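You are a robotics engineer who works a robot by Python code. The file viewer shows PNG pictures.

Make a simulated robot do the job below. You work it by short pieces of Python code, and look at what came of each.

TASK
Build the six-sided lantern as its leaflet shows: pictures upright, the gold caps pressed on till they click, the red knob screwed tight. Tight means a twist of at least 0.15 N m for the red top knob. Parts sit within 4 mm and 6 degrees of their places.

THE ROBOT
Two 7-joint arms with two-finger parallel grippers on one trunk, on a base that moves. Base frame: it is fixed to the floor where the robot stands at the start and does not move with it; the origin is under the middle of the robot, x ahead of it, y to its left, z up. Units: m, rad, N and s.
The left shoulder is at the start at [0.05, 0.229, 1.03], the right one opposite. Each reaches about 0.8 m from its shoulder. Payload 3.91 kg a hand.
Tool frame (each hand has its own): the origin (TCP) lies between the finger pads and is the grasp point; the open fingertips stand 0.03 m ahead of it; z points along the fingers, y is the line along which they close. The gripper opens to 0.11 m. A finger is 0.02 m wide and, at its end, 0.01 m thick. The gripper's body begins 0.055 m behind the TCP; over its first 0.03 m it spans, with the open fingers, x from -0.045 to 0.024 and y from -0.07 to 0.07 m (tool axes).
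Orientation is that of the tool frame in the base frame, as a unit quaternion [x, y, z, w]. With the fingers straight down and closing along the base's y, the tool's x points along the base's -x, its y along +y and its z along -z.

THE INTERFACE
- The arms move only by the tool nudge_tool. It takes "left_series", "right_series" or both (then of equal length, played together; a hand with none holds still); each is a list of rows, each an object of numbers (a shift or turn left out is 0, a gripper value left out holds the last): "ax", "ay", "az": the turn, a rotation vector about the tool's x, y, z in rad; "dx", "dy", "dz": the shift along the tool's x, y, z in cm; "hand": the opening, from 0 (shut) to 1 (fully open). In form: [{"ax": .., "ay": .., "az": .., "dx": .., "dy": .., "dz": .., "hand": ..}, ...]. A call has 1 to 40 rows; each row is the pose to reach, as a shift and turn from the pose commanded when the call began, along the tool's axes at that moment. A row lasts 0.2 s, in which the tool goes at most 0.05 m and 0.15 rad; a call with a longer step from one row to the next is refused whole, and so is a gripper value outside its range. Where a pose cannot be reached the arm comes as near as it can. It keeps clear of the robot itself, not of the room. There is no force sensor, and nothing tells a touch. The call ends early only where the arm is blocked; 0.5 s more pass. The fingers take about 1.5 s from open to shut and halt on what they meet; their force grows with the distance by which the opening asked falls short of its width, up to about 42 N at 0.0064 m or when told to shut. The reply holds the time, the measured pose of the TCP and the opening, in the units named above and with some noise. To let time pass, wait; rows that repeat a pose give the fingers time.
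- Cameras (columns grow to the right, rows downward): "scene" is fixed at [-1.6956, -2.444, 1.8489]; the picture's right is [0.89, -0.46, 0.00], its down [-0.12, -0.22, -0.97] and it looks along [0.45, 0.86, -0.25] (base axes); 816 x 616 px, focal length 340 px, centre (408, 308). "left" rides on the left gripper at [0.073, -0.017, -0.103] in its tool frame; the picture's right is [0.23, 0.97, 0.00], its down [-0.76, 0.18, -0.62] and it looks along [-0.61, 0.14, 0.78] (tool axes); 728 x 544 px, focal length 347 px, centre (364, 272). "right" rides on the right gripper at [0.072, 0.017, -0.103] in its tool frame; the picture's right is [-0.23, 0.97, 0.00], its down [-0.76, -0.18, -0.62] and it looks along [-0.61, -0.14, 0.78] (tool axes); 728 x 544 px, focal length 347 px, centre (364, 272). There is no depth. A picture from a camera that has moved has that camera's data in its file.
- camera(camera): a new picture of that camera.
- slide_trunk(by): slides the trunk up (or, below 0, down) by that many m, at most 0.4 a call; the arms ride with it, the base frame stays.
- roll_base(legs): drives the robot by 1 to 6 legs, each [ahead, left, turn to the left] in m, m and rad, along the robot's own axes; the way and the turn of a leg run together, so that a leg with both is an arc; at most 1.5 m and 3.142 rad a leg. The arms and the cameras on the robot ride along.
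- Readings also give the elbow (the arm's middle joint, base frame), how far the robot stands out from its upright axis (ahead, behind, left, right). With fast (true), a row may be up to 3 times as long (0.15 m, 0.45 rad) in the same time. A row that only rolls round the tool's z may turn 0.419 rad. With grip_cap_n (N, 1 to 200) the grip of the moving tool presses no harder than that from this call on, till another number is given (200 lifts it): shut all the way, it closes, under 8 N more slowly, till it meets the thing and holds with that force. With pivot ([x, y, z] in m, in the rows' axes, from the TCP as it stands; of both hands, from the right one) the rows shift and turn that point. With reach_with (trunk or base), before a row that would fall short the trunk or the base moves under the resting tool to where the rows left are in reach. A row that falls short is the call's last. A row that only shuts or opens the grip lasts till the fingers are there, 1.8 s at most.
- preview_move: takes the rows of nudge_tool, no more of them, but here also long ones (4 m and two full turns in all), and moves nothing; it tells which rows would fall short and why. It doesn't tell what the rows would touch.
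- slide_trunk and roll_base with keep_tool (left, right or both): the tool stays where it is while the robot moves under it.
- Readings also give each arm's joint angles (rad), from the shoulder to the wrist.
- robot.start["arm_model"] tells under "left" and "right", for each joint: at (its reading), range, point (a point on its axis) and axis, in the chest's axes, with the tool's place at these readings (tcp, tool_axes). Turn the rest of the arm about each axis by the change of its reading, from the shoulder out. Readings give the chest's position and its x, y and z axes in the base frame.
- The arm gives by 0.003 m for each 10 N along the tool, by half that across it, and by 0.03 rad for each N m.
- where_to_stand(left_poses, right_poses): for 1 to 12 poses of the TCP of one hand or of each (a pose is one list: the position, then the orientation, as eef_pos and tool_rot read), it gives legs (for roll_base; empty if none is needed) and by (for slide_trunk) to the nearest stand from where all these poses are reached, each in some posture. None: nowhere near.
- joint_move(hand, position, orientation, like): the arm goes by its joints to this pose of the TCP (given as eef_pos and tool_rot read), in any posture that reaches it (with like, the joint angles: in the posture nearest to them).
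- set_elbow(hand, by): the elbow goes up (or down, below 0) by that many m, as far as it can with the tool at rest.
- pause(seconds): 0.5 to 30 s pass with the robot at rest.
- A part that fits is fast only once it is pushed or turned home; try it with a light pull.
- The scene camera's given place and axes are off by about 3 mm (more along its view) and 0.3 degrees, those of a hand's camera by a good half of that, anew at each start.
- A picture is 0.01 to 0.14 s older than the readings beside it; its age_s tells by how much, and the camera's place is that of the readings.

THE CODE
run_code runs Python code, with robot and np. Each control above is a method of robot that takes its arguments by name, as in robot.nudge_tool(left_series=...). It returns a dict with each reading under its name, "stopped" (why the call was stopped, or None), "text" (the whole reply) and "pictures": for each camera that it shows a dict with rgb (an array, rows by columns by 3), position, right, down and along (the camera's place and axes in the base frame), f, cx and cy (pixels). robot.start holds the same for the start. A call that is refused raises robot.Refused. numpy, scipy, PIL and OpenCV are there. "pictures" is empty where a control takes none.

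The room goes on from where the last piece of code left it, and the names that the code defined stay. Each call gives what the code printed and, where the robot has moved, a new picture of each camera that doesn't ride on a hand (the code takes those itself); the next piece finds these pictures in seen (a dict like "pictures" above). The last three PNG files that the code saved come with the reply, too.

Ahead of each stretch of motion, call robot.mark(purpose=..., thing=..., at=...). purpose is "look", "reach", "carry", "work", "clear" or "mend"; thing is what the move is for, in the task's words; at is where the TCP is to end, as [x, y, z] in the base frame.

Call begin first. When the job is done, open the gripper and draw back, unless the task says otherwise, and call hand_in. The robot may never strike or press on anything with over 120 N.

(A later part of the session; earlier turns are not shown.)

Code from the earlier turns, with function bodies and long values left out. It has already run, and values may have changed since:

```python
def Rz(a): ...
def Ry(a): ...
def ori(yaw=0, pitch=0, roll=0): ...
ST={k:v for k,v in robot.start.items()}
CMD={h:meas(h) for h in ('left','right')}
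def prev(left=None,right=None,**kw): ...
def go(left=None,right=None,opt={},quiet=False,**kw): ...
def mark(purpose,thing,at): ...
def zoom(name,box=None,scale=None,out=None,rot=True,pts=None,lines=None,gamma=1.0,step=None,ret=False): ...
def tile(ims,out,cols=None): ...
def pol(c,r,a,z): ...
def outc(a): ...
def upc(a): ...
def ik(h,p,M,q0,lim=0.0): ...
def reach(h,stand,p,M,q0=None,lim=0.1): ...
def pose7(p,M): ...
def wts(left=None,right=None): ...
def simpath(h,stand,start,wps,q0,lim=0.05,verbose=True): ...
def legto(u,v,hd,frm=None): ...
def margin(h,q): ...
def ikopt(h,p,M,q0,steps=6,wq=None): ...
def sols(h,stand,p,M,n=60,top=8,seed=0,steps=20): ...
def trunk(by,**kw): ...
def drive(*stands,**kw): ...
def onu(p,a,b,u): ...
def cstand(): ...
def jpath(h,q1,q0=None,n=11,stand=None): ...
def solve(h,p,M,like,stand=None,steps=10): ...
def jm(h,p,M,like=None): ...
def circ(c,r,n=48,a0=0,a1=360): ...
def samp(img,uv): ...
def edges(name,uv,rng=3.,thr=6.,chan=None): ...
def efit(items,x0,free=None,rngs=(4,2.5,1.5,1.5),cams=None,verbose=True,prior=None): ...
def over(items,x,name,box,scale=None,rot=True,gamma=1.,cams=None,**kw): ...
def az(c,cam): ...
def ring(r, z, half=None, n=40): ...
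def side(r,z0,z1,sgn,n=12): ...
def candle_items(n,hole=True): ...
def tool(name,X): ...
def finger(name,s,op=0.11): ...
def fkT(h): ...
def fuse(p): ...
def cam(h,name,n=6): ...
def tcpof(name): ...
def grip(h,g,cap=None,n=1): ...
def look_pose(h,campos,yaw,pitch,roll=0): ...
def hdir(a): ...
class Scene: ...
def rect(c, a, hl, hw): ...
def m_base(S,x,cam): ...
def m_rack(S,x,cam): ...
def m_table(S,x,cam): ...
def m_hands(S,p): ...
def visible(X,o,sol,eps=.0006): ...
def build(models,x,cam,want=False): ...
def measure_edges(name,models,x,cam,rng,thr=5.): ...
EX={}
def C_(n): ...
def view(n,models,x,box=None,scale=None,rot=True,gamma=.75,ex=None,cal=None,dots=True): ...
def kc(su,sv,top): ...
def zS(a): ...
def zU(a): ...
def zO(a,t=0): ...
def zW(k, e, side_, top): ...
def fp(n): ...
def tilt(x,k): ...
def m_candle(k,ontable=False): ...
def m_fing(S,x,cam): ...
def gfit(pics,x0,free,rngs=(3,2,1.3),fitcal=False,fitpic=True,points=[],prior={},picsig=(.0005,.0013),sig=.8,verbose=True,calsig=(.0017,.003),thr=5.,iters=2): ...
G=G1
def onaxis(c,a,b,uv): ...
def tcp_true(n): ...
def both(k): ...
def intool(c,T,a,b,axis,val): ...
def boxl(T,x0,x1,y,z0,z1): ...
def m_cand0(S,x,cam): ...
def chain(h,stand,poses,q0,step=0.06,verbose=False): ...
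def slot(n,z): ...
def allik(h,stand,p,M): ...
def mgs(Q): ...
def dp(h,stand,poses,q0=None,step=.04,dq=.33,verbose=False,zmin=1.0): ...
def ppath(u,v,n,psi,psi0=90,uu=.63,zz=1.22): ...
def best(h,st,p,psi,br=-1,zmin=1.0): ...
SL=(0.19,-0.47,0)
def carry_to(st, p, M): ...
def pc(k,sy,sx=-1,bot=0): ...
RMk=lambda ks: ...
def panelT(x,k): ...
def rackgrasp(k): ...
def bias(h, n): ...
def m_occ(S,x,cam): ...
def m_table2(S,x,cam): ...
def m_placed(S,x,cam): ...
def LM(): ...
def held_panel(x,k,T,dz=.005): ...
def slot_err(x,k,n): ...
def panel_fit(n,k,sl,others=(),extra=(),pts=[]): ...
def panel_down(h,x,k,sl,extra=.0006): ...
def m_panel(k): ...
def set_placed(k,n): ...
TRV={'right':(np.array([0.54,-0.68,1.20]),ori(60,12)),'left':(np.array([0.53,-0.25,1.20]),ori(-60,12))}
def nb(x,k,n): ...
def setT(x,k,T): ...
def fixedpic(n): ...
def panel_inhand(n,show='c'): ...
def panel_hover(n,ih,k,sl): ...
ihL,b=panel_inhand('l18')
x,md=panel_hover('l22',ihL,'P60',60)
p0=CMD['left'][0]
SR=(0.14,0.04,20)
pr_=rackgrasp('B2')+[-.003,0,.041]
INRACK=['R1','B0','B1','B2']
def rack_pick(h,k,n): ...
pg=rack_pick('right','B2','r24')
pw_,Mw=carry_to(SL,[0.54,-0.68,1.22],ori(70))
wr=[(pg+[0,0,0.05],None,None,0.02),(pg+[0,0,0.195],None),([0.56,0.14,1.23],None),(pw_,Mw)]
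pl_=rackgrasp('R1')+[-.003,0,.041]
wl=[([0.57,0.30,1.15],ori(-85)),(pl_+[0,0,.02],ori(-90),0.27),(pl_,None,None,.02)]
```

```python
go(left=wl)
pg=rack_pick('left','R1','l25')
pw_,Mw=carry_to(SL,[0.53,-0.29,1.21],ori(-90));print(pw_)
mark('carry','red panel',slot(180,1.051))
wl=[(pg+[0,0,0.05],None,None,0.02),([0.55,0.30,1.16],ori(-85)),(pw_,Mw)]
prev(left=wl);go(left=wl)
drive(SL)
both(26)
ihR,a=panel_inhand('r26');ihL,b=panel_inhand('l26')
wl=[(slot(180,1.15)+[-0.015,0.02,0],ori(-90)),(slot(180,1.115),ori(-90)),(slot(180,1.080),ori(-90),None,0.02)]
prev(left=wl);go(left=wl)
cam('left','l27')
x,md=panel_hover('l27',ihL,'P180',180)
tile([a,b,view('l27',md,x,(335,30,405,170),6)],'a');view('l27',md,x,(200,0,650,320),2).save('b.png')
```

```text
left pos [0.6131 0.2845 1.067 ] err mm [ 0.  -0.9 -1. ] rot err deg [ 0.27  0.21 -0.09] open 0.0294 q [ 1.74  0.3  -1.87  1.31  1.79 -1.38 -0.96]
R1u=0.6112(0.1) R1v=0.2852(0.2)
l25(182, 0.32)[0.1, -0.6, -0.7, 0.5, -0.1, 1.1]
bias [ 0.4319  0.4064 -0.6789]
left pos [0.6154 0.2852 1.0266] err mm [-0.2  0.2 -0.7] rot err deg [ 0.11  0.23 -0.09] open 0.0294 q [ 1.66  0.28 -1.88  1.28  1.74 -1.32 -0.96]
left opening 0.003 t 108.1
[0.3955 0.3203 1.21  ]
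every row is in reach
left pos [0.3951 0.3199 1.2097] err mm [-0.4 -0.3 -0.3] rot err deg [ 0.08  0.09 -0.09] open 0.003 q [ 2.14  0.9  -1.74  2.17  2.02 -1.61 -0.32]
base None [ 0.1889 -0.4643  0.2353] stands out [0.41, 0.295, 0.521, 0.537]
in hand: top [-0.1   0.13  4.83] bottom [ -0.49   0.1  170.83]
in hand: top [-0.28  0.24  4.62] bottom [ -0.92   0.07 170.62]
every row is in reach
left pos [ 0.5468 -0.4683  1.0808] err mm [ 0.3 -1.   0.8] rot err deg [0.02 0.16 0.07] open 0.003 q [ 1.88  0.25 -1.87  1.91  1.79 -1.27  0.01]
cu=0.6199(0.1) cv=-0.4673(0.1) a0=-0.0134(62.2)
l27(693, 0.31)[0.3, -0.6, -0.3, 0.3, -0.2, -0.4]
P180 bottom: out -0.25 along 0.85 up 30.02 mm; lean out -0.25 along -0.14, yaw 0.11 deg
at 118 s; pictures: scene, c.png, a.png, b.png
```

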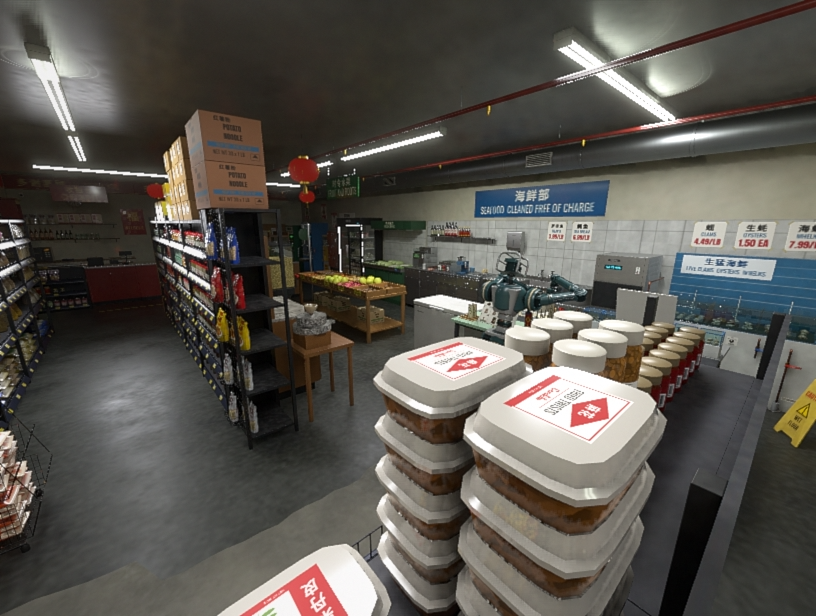

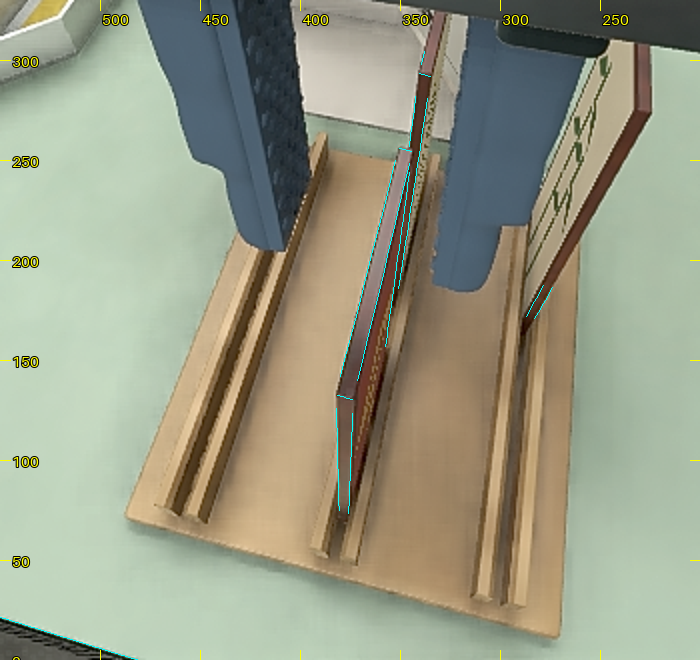

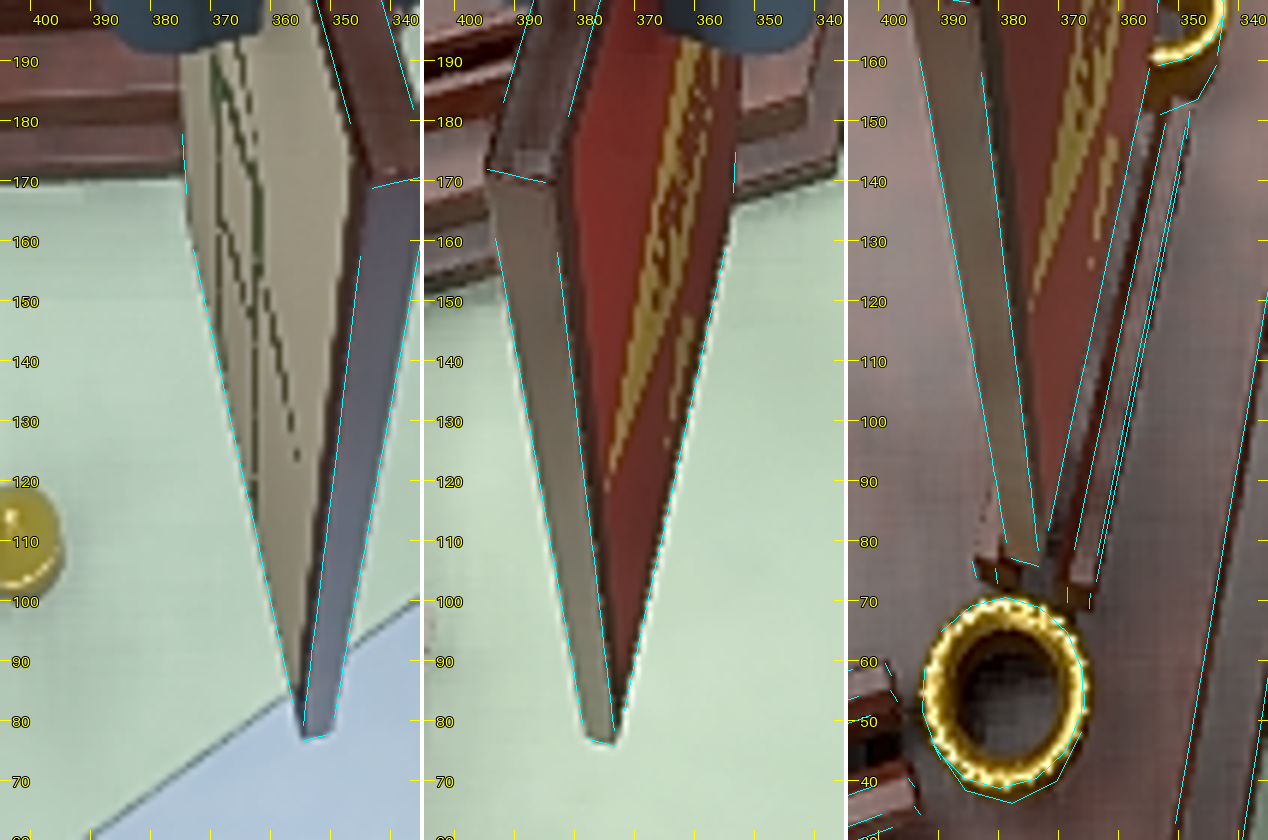

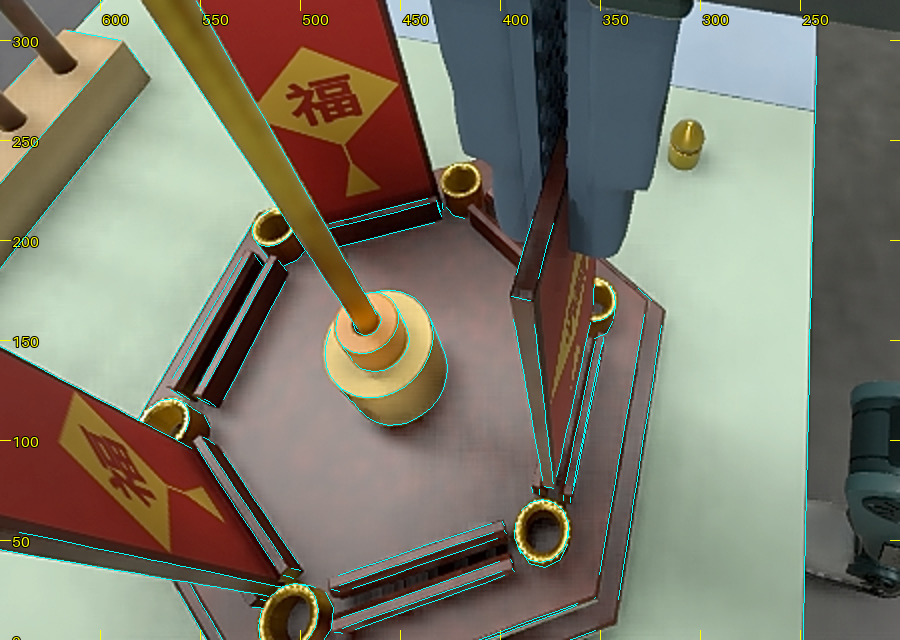

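```python
def seat(h,x,ih,k,sl,n):
    panel_down(h,x,k,sl);cam(h,n);x,md=panel_hover(n,ih,k,sl);b,tg,M,ye=slot_err(x,k,sl)
    view(n,md,x,(300,30,430,200),4).save('c.png')
    assert abs(b[2]-tg[2])<.0015 and np.linalg.norm((b-tg)[:2])<.0016
    set_placed(k,sl)
seat('left',x,ihL,'P180',180,'l28')
mark('clear','red panel',TRV['left'][0])
grip('left',0.27)
p0=CMD['left'][0]
go(left=[(p0+[0,0,0.045],None,None,0.025),(p0+[-0.02,0.04,0.12],ori(-86)),TRV['left']])
mark('carry','bamboo panel',slot(0,1.051))
wr=[([0.69,-0.64,1.22],ori(84)),([0.725,-0.56,1.20],ori(90)),(slot(0,1.15)+[0.02,0,0],ori(90)),(slot(0,1.115),ori(90)),(slot(0,1.080),ori(90),None,0.02)]
prev(right=wr);go(right=wr)
cam('right','r29')
x,md=panel_hover('r29',ihR,'P0',0)
view('r29',md,x,(325,30,395,170),6).save('a.png');view('r29',md,x,(200,0,650,320),2).save('b.png')
```

```text
P180 bottom: out -0.25 along 0.85 up 30.02 mm; lean out -0.25 along -0.14, yaw 0.11 deg
left pos [ 0.5465 -0.4674  1.05  ] err mm [ 0.8 -0.7  0.6] rot err deg [-0.08  0.34 -0.03] open 0.003 q [ 1.82  0.24 -1.92  1.91  1.72 -1.23  0.03]
cu=0.6201(0.2) cv=-0.4673(0.1) a0=-0.0152(63.2)
l28(595, 0.32)[-0.1, -0.5, -0.3, 0.4, -0.0, -0.4]
P180 bottom: out 0.62 along 0.50 up -0.71 mm; lean out -0.20 along -0.12, yaw 0.04 deg
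P180 bottom: out 0.62 along 0.50 up -0.71 mm; lean out -0.20 along -0.12, yaw 0.04 deg
left opening 0.0292 t 120.2
left pos [ 0.5292 -0.2404  1.1996] err mm [-0.8 -0.4 -0.4] rot err deg [ 0.16  0.01 -0.07] open 0.0292 q [ 2.17  1.04 -1.8   2.19  1.98 -1.64 -0.1 ]
every row is in reach
right pos [ 0.6952 -0.4662  1.0809] err mm [1.5 1.1 0.9] rot err deg [-0.16  0.02 -0.09] open 0.0031 q [ 1.59  0.17 -1.6   1.29  1.59 -1.55 -0.44]
cu=0.6199(0.1) cv=-0.4672(0.1) a0=0.0076(67.9)
r29(536, 0.34)[0.4, 0.2, 0.5, -0.8, 0.7, 0.0]
P0 bottom: out 1.12 along 2.11 up 29.51 mm; lean out 0.02 along -0.08, yaw -0.14 deg
at 126 s; pictures: scene, c.png, a.png, b.png
```

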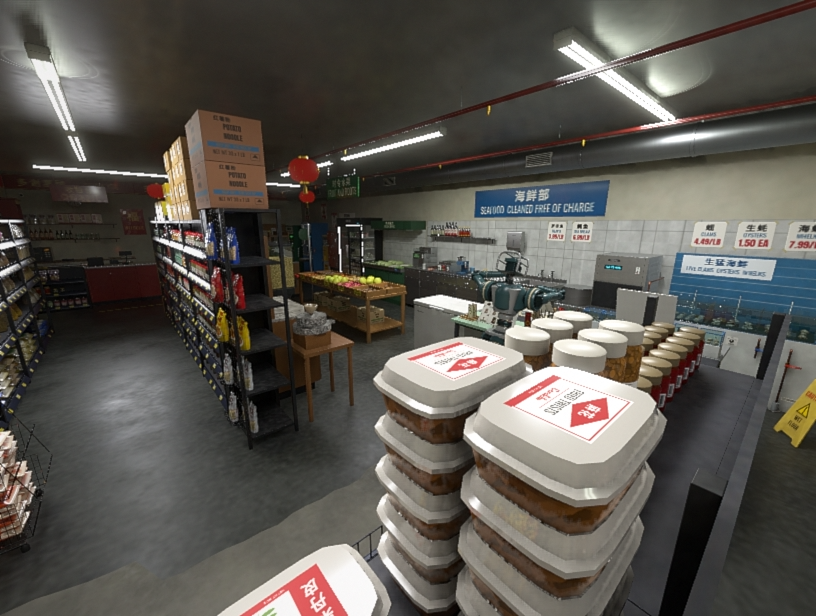

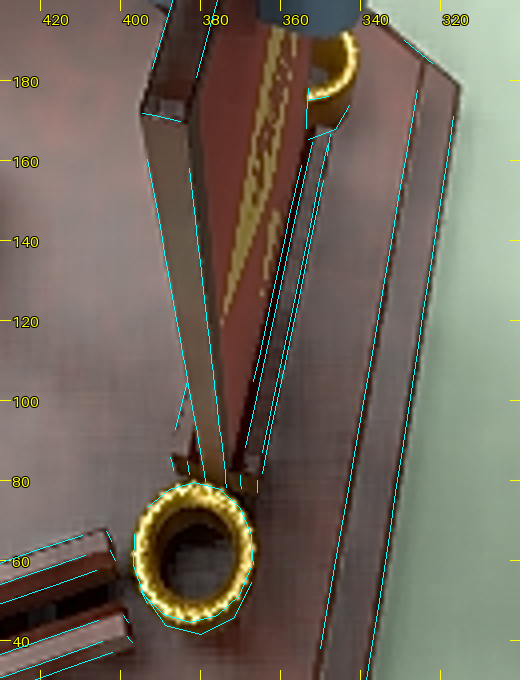

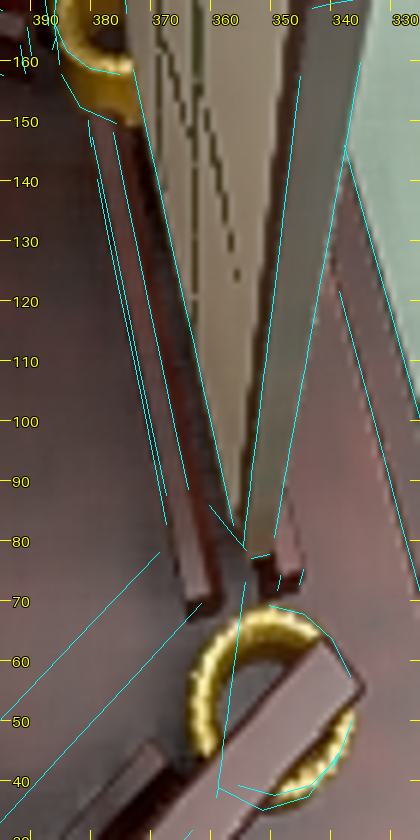

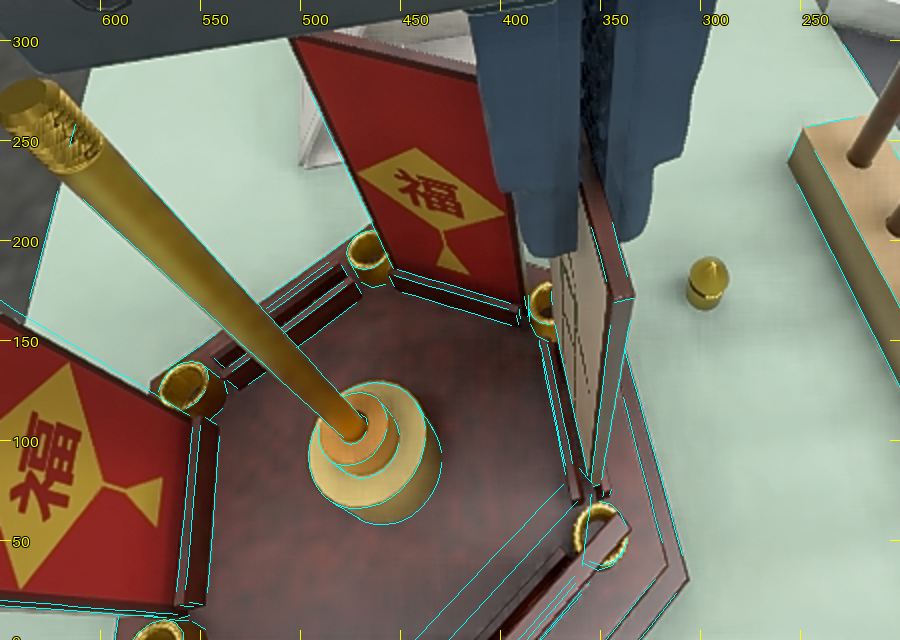

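```python
def m_lean(k,n):
    def f(S,x,cam):
        M=Rz(n+x['a0'])@Ry(x[k+'L']);b=pol((x['cu'],x['cv']),x['ap']+x.get(k+'o',0),n+x['a0'],x['zt']+x['h2'])+hdir(n+90)*x.get(k+'s',0)
        S.prism(rect((0,0),0,x['pw']/2,x['pt']/2),0,x['ph'],[12,4,12,4],'panel',vert=24,T=(b,M))
    return f
y=dict(G,P300L=3.,P300o=-.0004,P300s=0.,P60L=0.,P60o=0.,P60s=0.,P180L=0.,P180o=0,P180s=0)
ml=[m_base,m_cand0,m_table2,m_lean('P300',300),m_lean('P60',60)]
y,_,_=gfit({'r21':ml[:4],'r29':ml+[m_lean('P180',180)],'l27':ml,'l23':ml},y,['P300L','P300o','P300s','P60L','P60s','P180L','P180s','ph'],rngs=(5,3,2,1.2),prior={'P300o':(0,.0005)})
tile([view('r29',ml,y,(300,0,460,100),5),view('r21',ml[:4],y,(330,140,400,300),4)],'a')
```

```text
P300L=3.1705(70.2) P300o=0.0003(0.1) P300s=0.0000(0.2) P60L=0.1234(39.1) P60s=-0.0005(0.1) P180L=0.4287(105.5) P180s=0.0009(0.1) ph=0.1651(0.2)
r21(604, 0.28)  r29(590, 0.34)  l27(679, 0.37)  l23(304, 0.22)
at 126 s; pictures: a.png
```

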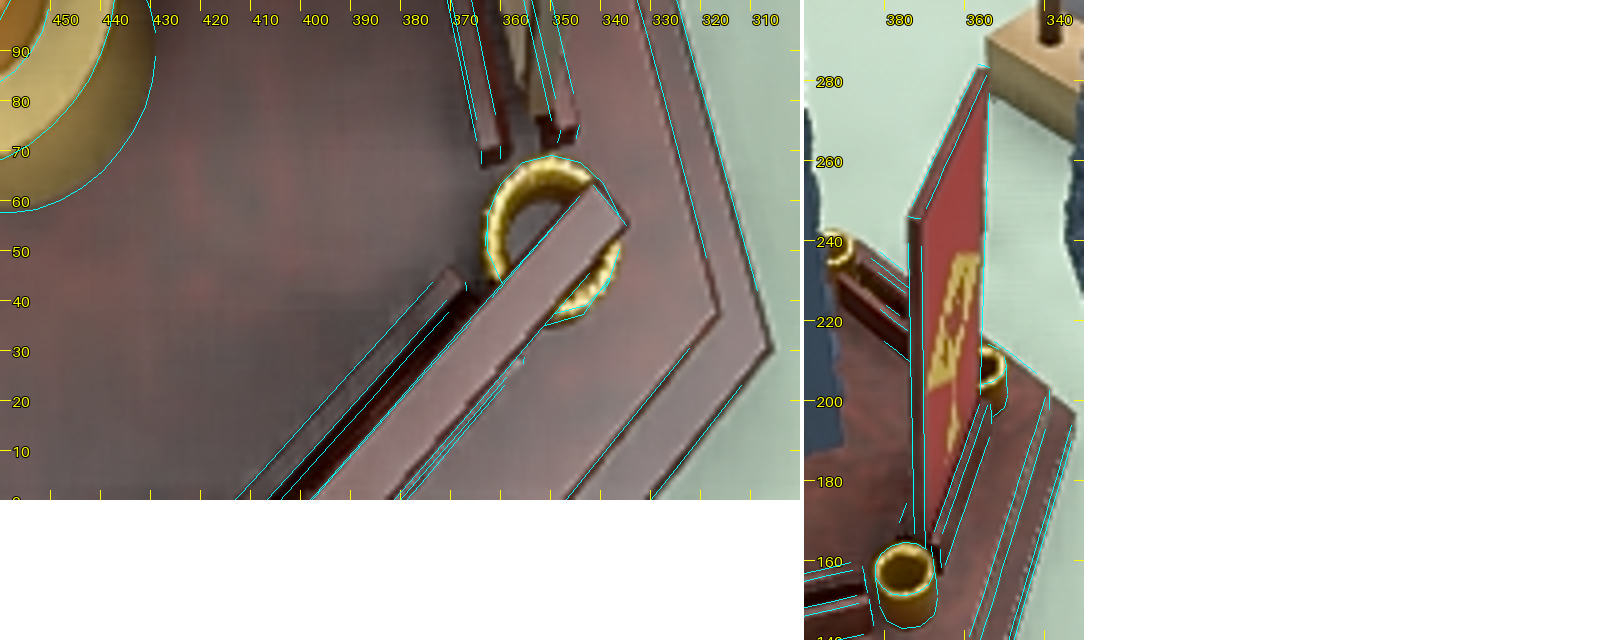

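```python
G['ph']=.1655
G.update(P300u=G['P300u']+.0093*hdir(300)[0],P300v=G['P300v']+.0093*hdir(300)[1],P300l=3.17)
seat('right',x,ihR,'P0',0,'r30')
mark('clear','bamboo panel',slot(0,1.10))
grip('right',0.3)
p0=CMD['right'][0];b=bias('right','r30')
go(right=[(p0+[0,0,0.04],None,None,0.02),(slot(300,1.10)+.004*hdir(300)-b,ori(36),None,.025),(slot(300,1.088)+.004*hdir(300)-b,ori(30),None,.02)])
cam('right','r31')
x,_,ex=gfit({'r31':LM()},G,['cu','cv','a0'],prior=dict(cu=(G['cu'],.0004),cv=(G['cv'],.0004),a0=(G['a0'],.1)),rngs=(4,2.5,1.5,1.2),verbose=2);EX.update(ex)
print(bias('right','r31')*1e3);view('r31',LM(),x,(200,0,650,320),2.5).save('b.png')
```

```text
P0 bottom: out 1.12 along 2.11 up 29.51 mm; lean out 0.02 along -0.08, yaw -0.14 deg
right pos [ 0.6945 -0.4684  1.0501] err mm [1.9 0.8 0.2] rot err deg [-0.1   0.03 -0.15] open 0.0031 q [ 1.54  0.17 -1.62  1.3   1.55 -1.51 -0.44]
cu=0.6202(0.1) cv=-0.4674(0.1) a0=0.0114(65.8)
r30(524, 0.36)[-0.3, -0.5, 0.3, -1.1, 0.8, 0.1]
P0 bottom: out 0.40 along -0.40 up -0.46 mm; lean out 0.03 along -0.05, yaw -0.14 deg
P0 bottom: out 0.40 along -0.40 up -0.46 mm; lean out 0.03 along -0.05, yaw -0.14 deg
right opening 0.0333 t 128.0
right pos [ 0.6585 -0.5333  1.0877] err mm [ 1.4  2.5 -0.5] rot err deg [-0.02  0.11 -0.08] open 0.0333 q [ 1.61  0.42 -1.59  1.61  1.61 -1.57  0.67]
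cu=0.6199(0.1) cv=-0.4671(0.1) a0=-0.0086(65.5)
r31(641, 0.38)[-0.9, -0.2, -0.3, 0.6, 1.3, -1.7]
[1.6404 1.7659 0.0057]
at 131 s; pictures: scene, c.png, b.png
```

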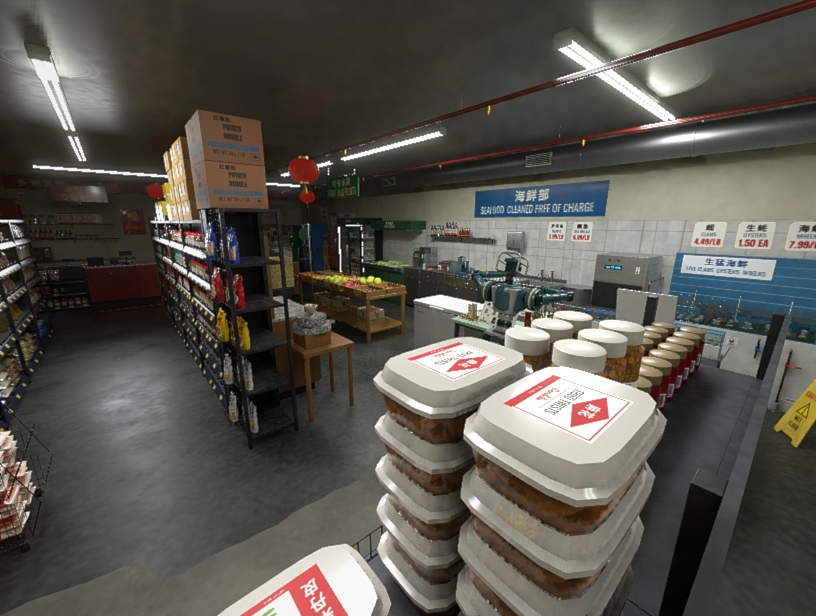

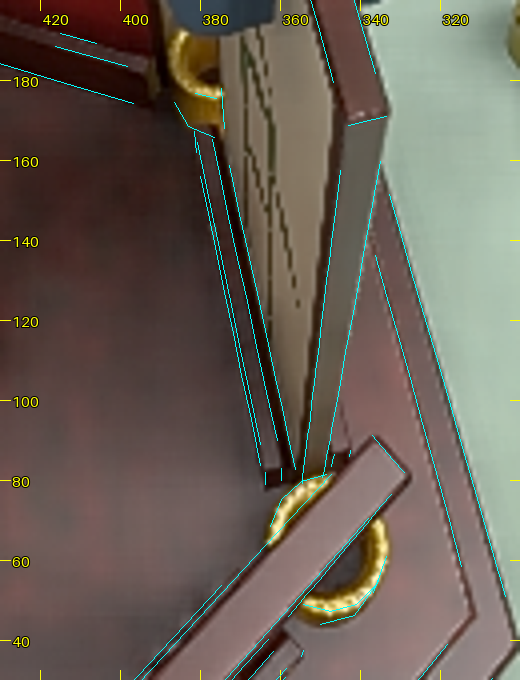

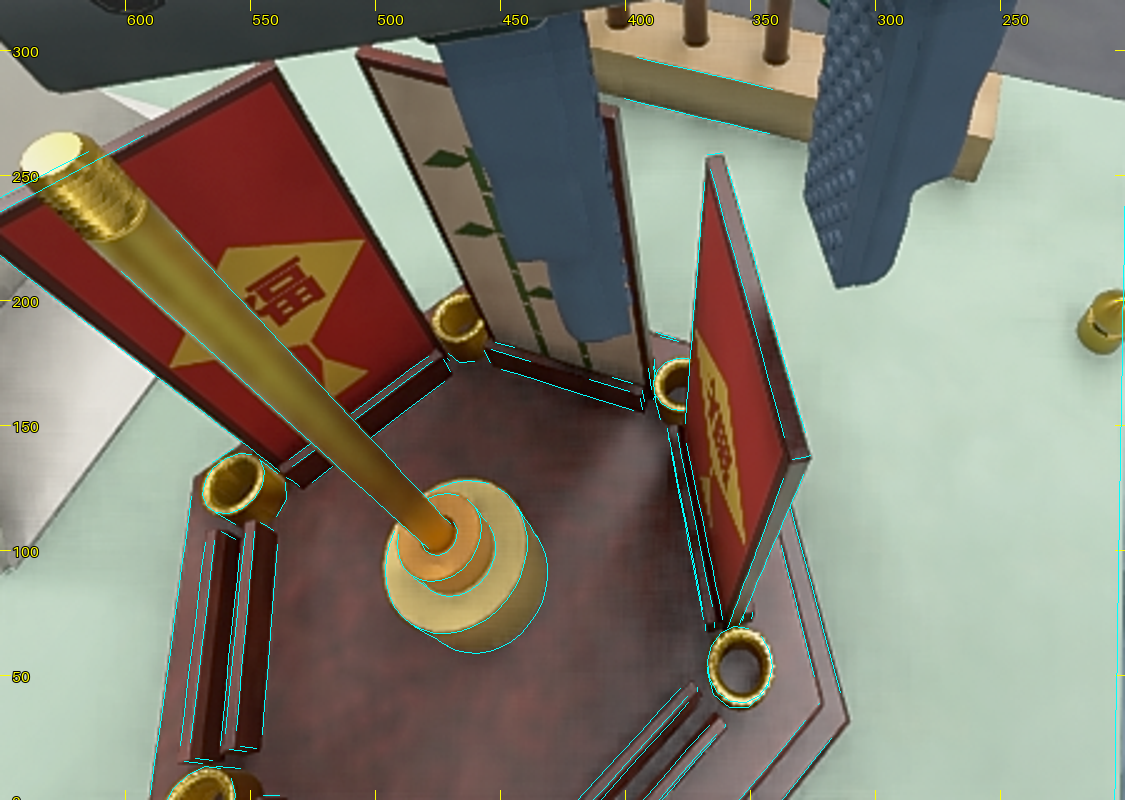

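```python
pg=slot(300,1.057)-bias('right','r31')
mark('mend','red panel',pg)
go(right=[(pg,None,None,.015)])
grip('right',0.048)
cam('right','r32')
mark('clear','red panel',TRV['right'][0])
grip('right',0.27)
p0=CMD['right'][0];TRV['right']=(np.array([0.55,-0.67,1.19]),ori(55,6))
go(right=[(p0+[0,0,0.04],None,None,0.02),(p0+[-0.02,-0.05,0.10],ori(38,3)),TRV['right']])
set_placed('P300',300)
both(33)
view('r33',LM(),G,(250,80,600,340),3).save('b.png');view('l33',LM(),G,(200,130,500,340),3).save('a.png')
```

```text
right pos [ 0.656  -0.53    1.0572] err mm [0.7 2.9 0.2] rot err deg [0.11 0.02 0.18] open 0.0333 q [ 1.55  0.42 -1.62  1.62  1.56 -1.52  0.68]
right opening 0.0082 t 134.1
right opening 0.0293 t 134.8
right pos [ 0.5519 -0.6693  1.1909] err mm [1.9 0.7 0.9] rot err deg [ 0.08 -0.29  0.04] open 0.0293 q [ 1.74  1.02 -1.38  2.18  1.82 -1.69  0.23]
at 137 s; pictures: scene, b.png, a.png
```

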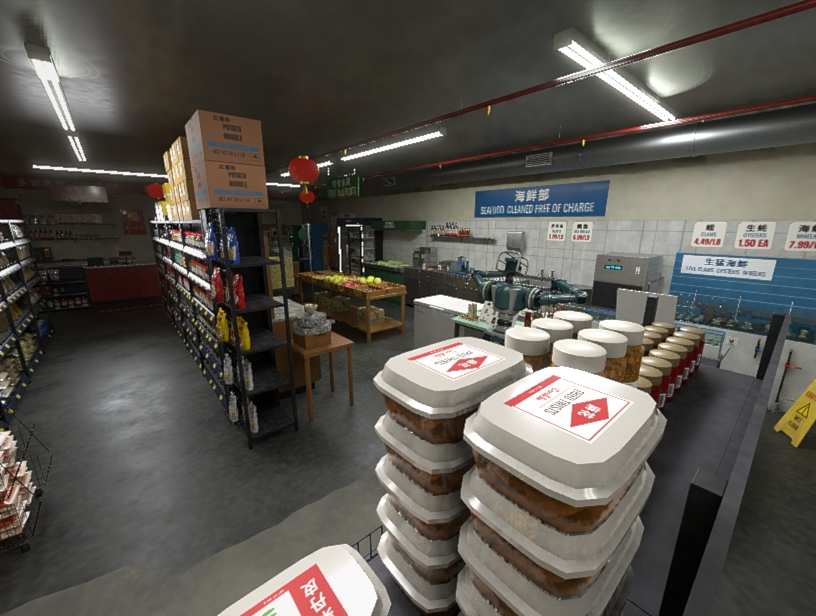

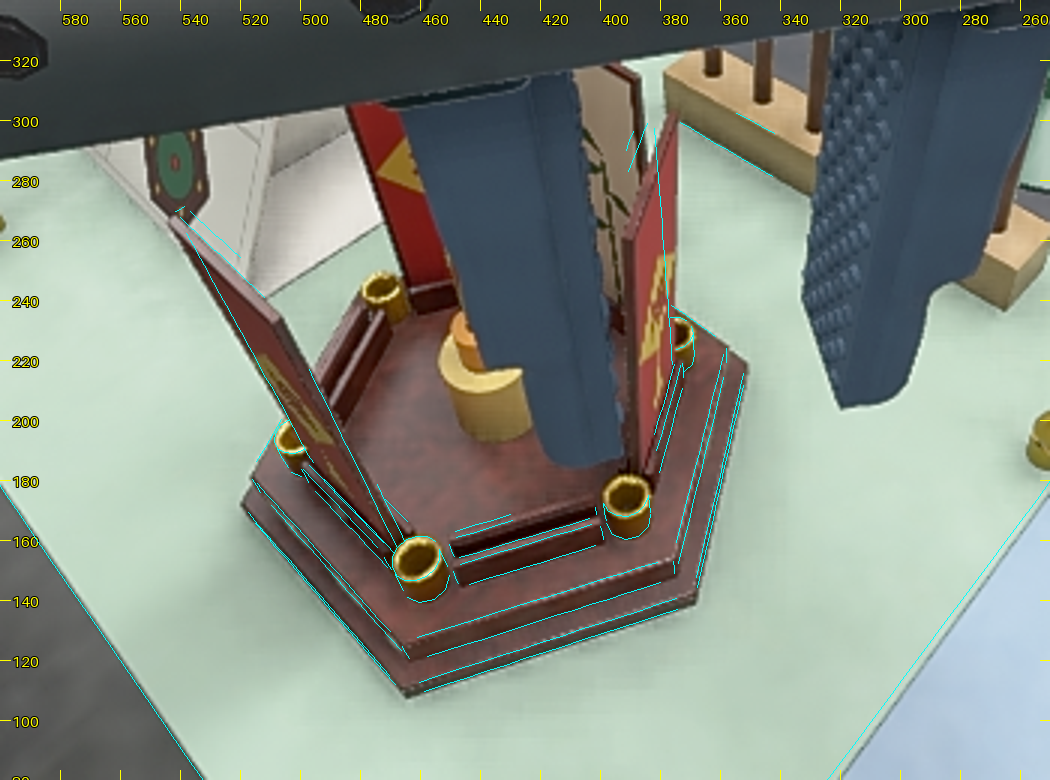

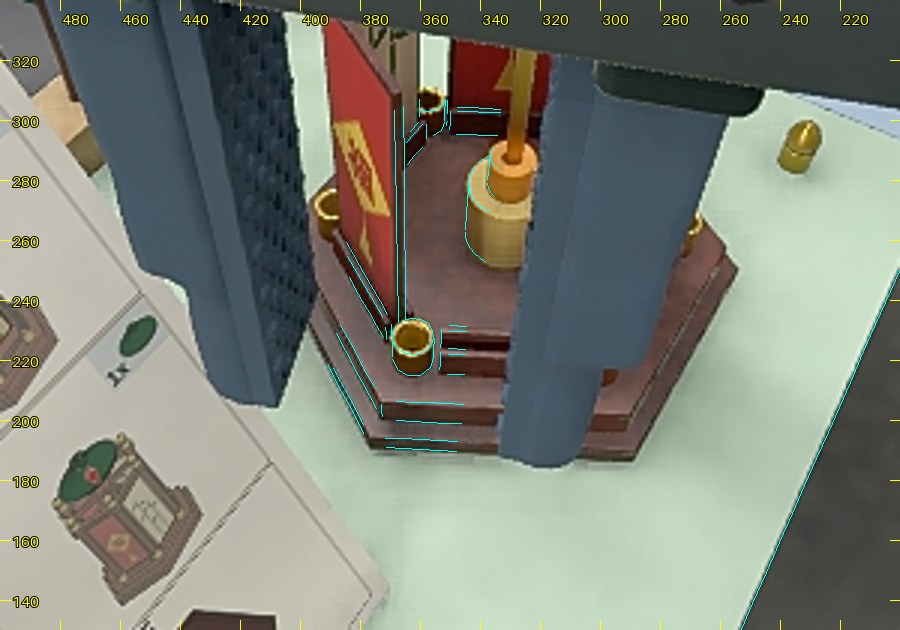

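```python
for k in('P0',): y.update({k+'L':0.,k+'o':0.,k+'s':0.})
ml=[m_base,m_cand0,m_table2]+[m_lean('P%d'%n,n) for n in(300,60,180,0)]
y2,_,ex=gfit({'r33':ml,'l33':ml},dict(y,ph=.1655,P180L=1.),['P300L','P60L','P180L','P0L'],rngs=(5,3,2,1.2));EX.update(ex)
y3,_,ex=gfit({'r32':ml},dict(y2,P300L=0.5),['P300L','P60L','P0L'],rngs=(5,3,2,1.2));EX.update(ex)
tile([view('r32',ml,y3,(310,40,420,260),4),view('r33',ml,y2,(360,130,560,320),4)],'a')
```

```text
P300L=2.7254(86.2) P60L=0.3024(150.9) P180L=1.3938(71.5) P0L=0.0020(340.9)
r33(569, 0.23)  l33(279, 0.25)
P300L=1.0653(80.5) P60L=-0.1982(215.3) P0L=0.2005(156.3)
r32(537, 0.3)
at 137 s; pictures: a.png
```

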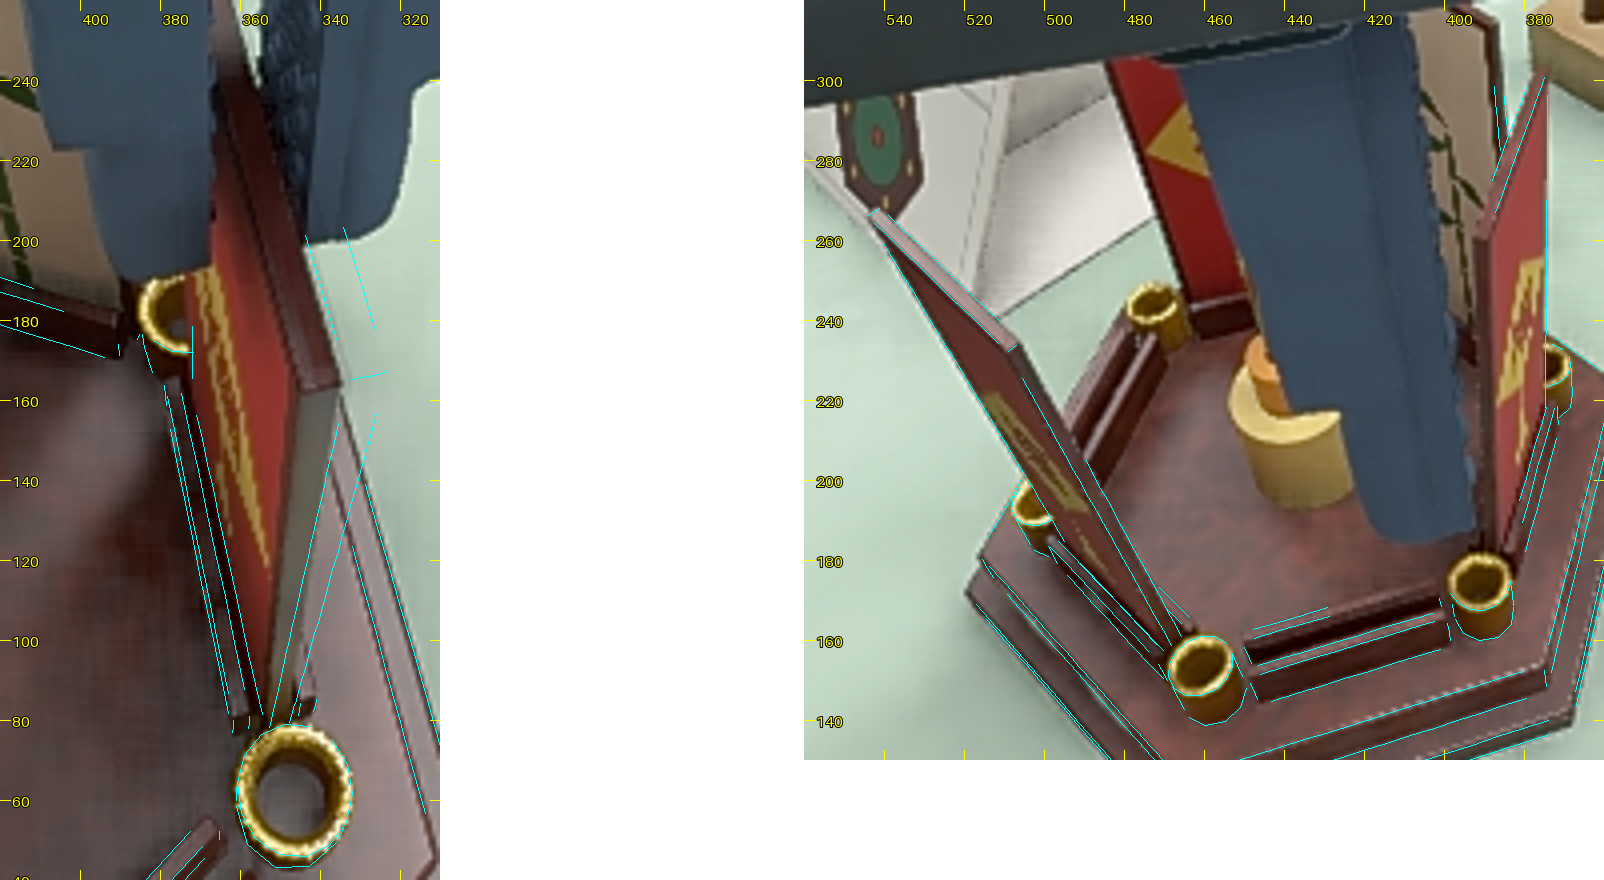

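```python
tile([zoom('l13',(335,150,430,210),9,ret=True,gamma=.6),zoom('l14',(560,170,728,330),5,ret=True,gamma=.6)],'a')
zoom('l25',(500,130,728,400),4,out='b',gamma=.6);zoom('r24',(0,0,260,330),3,out='c',gamma=.6)
```

```text
at 137 s; pictures: a.png, b.png, c.png
```

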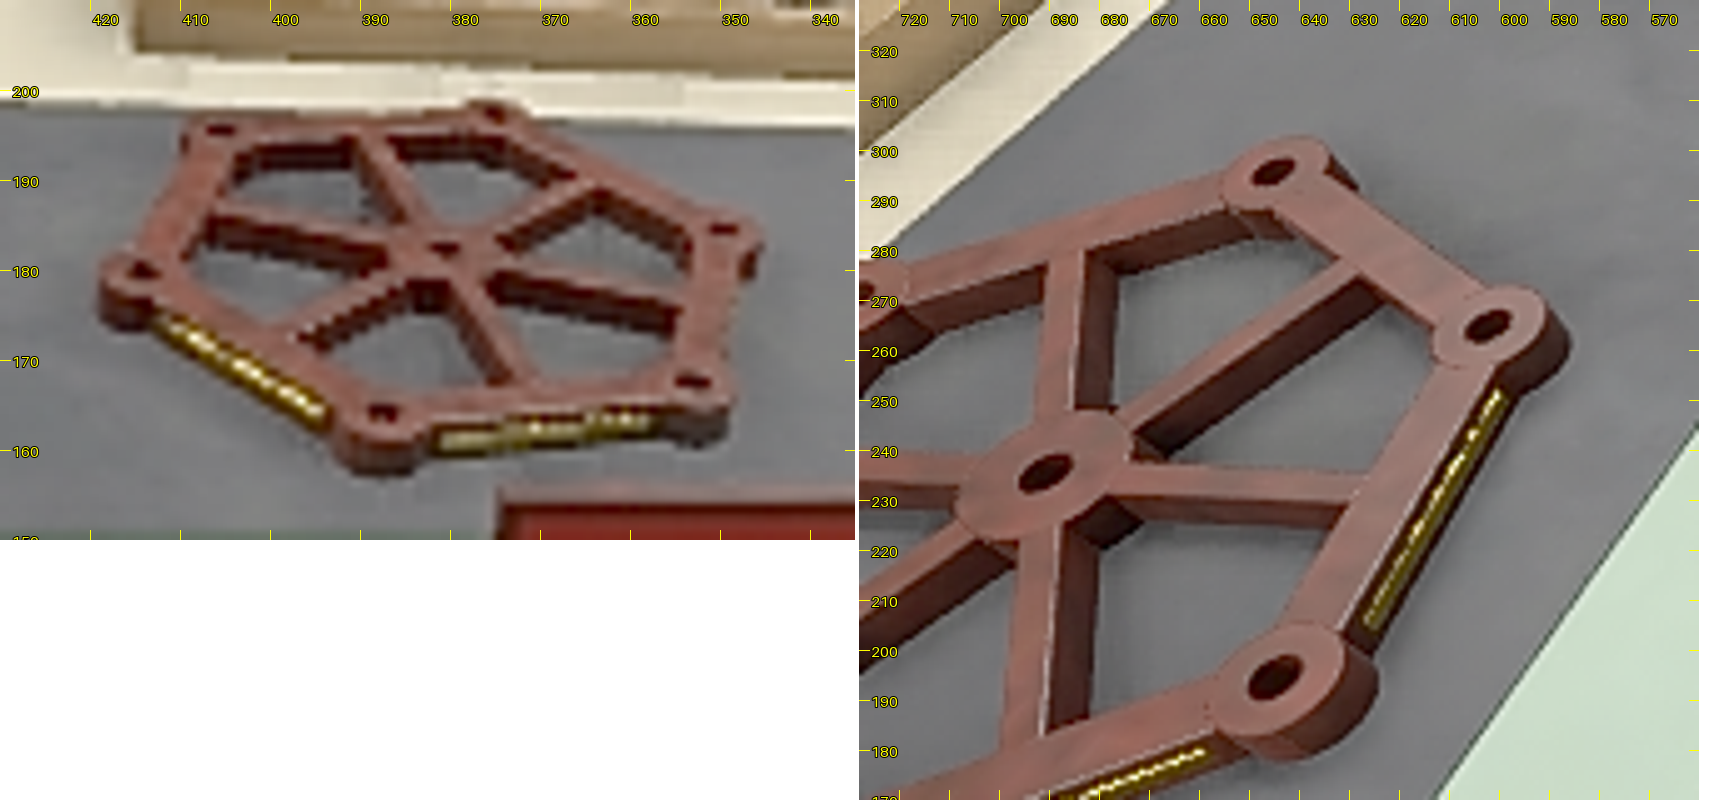

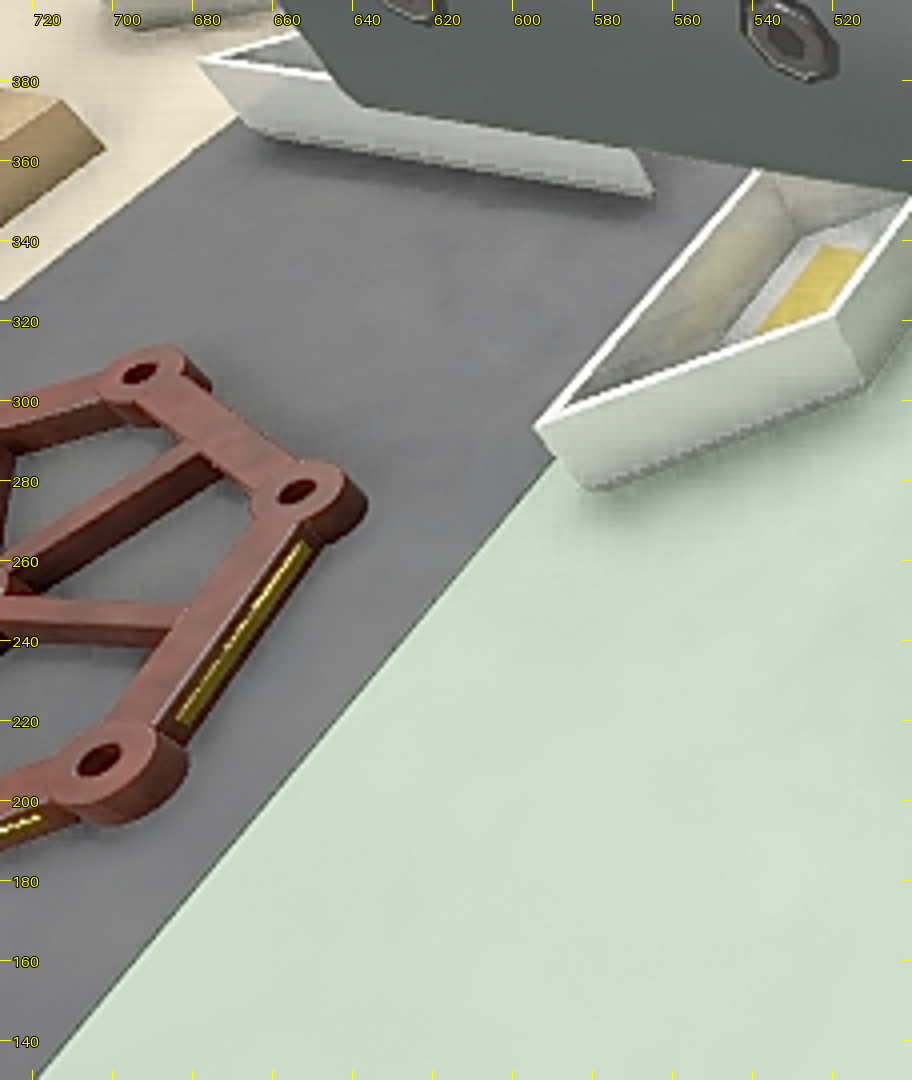

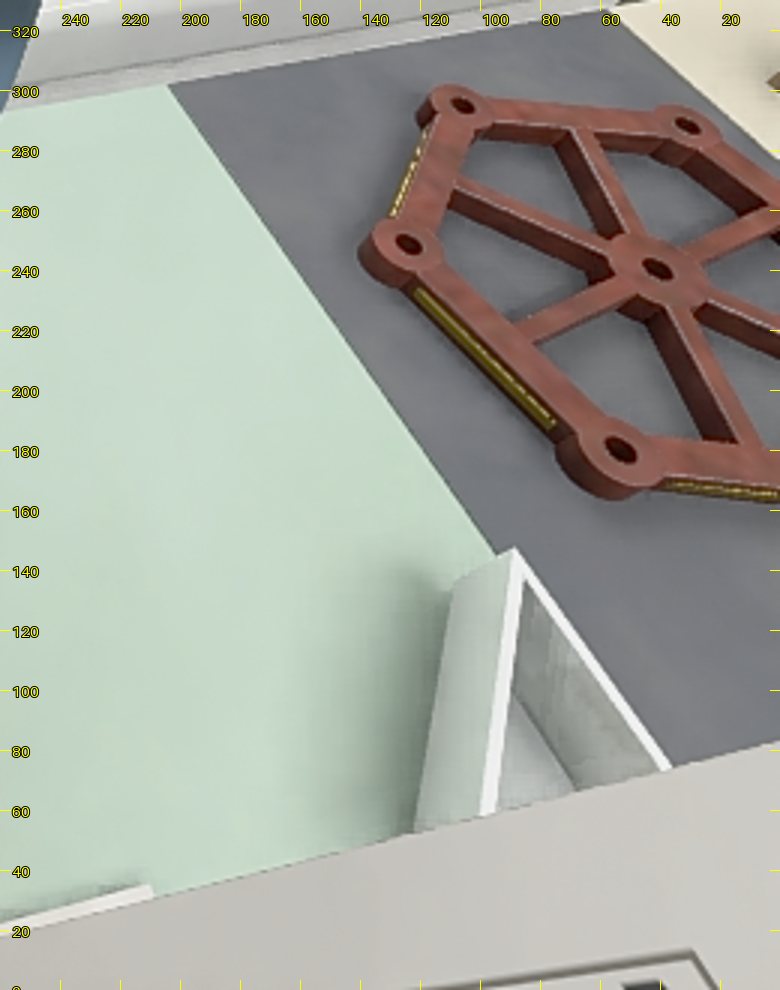

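```python
mark('reach','bamboo panel',rackgrasp('B0'))
SR=(0.14,0.01,16)
drive(SR)
pr_=rackgrasp('B0')+[-.003,0,.041]
wr=[([0.555,0.14,1.15],ori(88)),(pr_+[0,0,.02],ori(90),0.27),(pr_,None,None,.02)]
prev(right=wr);go(right=wr)
pg=rack_pick('right','B0','r34')
pw_,Mw=carry_to(SL,[0.53,-0.66,1.21],ori(130));print(pw_)
mark('carry','bamboo panel',pw_)
wr=[(pg+[0,0,0.05],None,None,0.02),([0.53,0.17,1.14],ori(95)),(pw_,Mw)]
prev(right=wr)
pl_=rackgrasp('B1')+[-.003,0,.041]
wl=[([0.57,0.23,1.15],ori(-85)),(pl_+[0,0,.02],ori(-90),0.27),(pl_,None,None,.02)]
for ps in(150,-30): print('right',ps,best('right',(*SL,1.268),slot(240,1.06),ps))
for ps in(-150,30): print('left',ps,best('left',(*SL,1.268),slot(120,1.06),ps))
```

```text
base None [ 0.1436  0.0062 16.049 ] stands out [0.418, 0.295, 0.551, 0.544]
every row is in reach
right pos [0.5516 0.1951 1.0666] err mm [-1.2 -0.3 -1.4] rot err deg [ 0.    0.   -0.09] open 0.0293 q [ 1.56  0.02 -1.6   1.37  1.57 -1.54  0.05]
B0u=0.5506(0.1) B0v=0.1955(0.2)
r34(200, 0.24)[0.4, 0.3, -0.1, -0.8, 1.0, -1.5]
bias [-1.5899  0.2135 -0.8456]
right pos [0.5574 0.1953 1.0278] err mm [-0.   0.1  0.4] rot err deg [ 0.    0.   -0.09] open 0.0293 q [ 1.49  0.01 -1.64  1.34  1.51 -1.48  0.03]
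right opening 0.0036 t 147.0
[ 0.5229 -0.0823  1.21  ]
every row is in reach
right 150 (0.59, array([ 1.86,  0.43, -1.95,  1.92,  1.74, -1.24, -1.2 ]), array([ 0.52, -0.81,  1.34]))
right -30 (0.59, array([ 1.86,  0.43, -1.95,  1.92,  1.74, -1.24,  1.94]), array([ 0.52, -0.81,  1.34]))
left -150 (0.58, array([ 1.68,  0.49, -1.76,  1.93,  1.62, -1.41, -1.19]), array([ 0.52, -0.11,  1.3 ]))
left 30 (0.58, array([ 1.68,  0.49, -1.76,  1.93,  1.62, -1.41,  1.95]), array([ 0.52, -0.11,  1.3 ]))
at 147 s; pictures: scene, c.png
```

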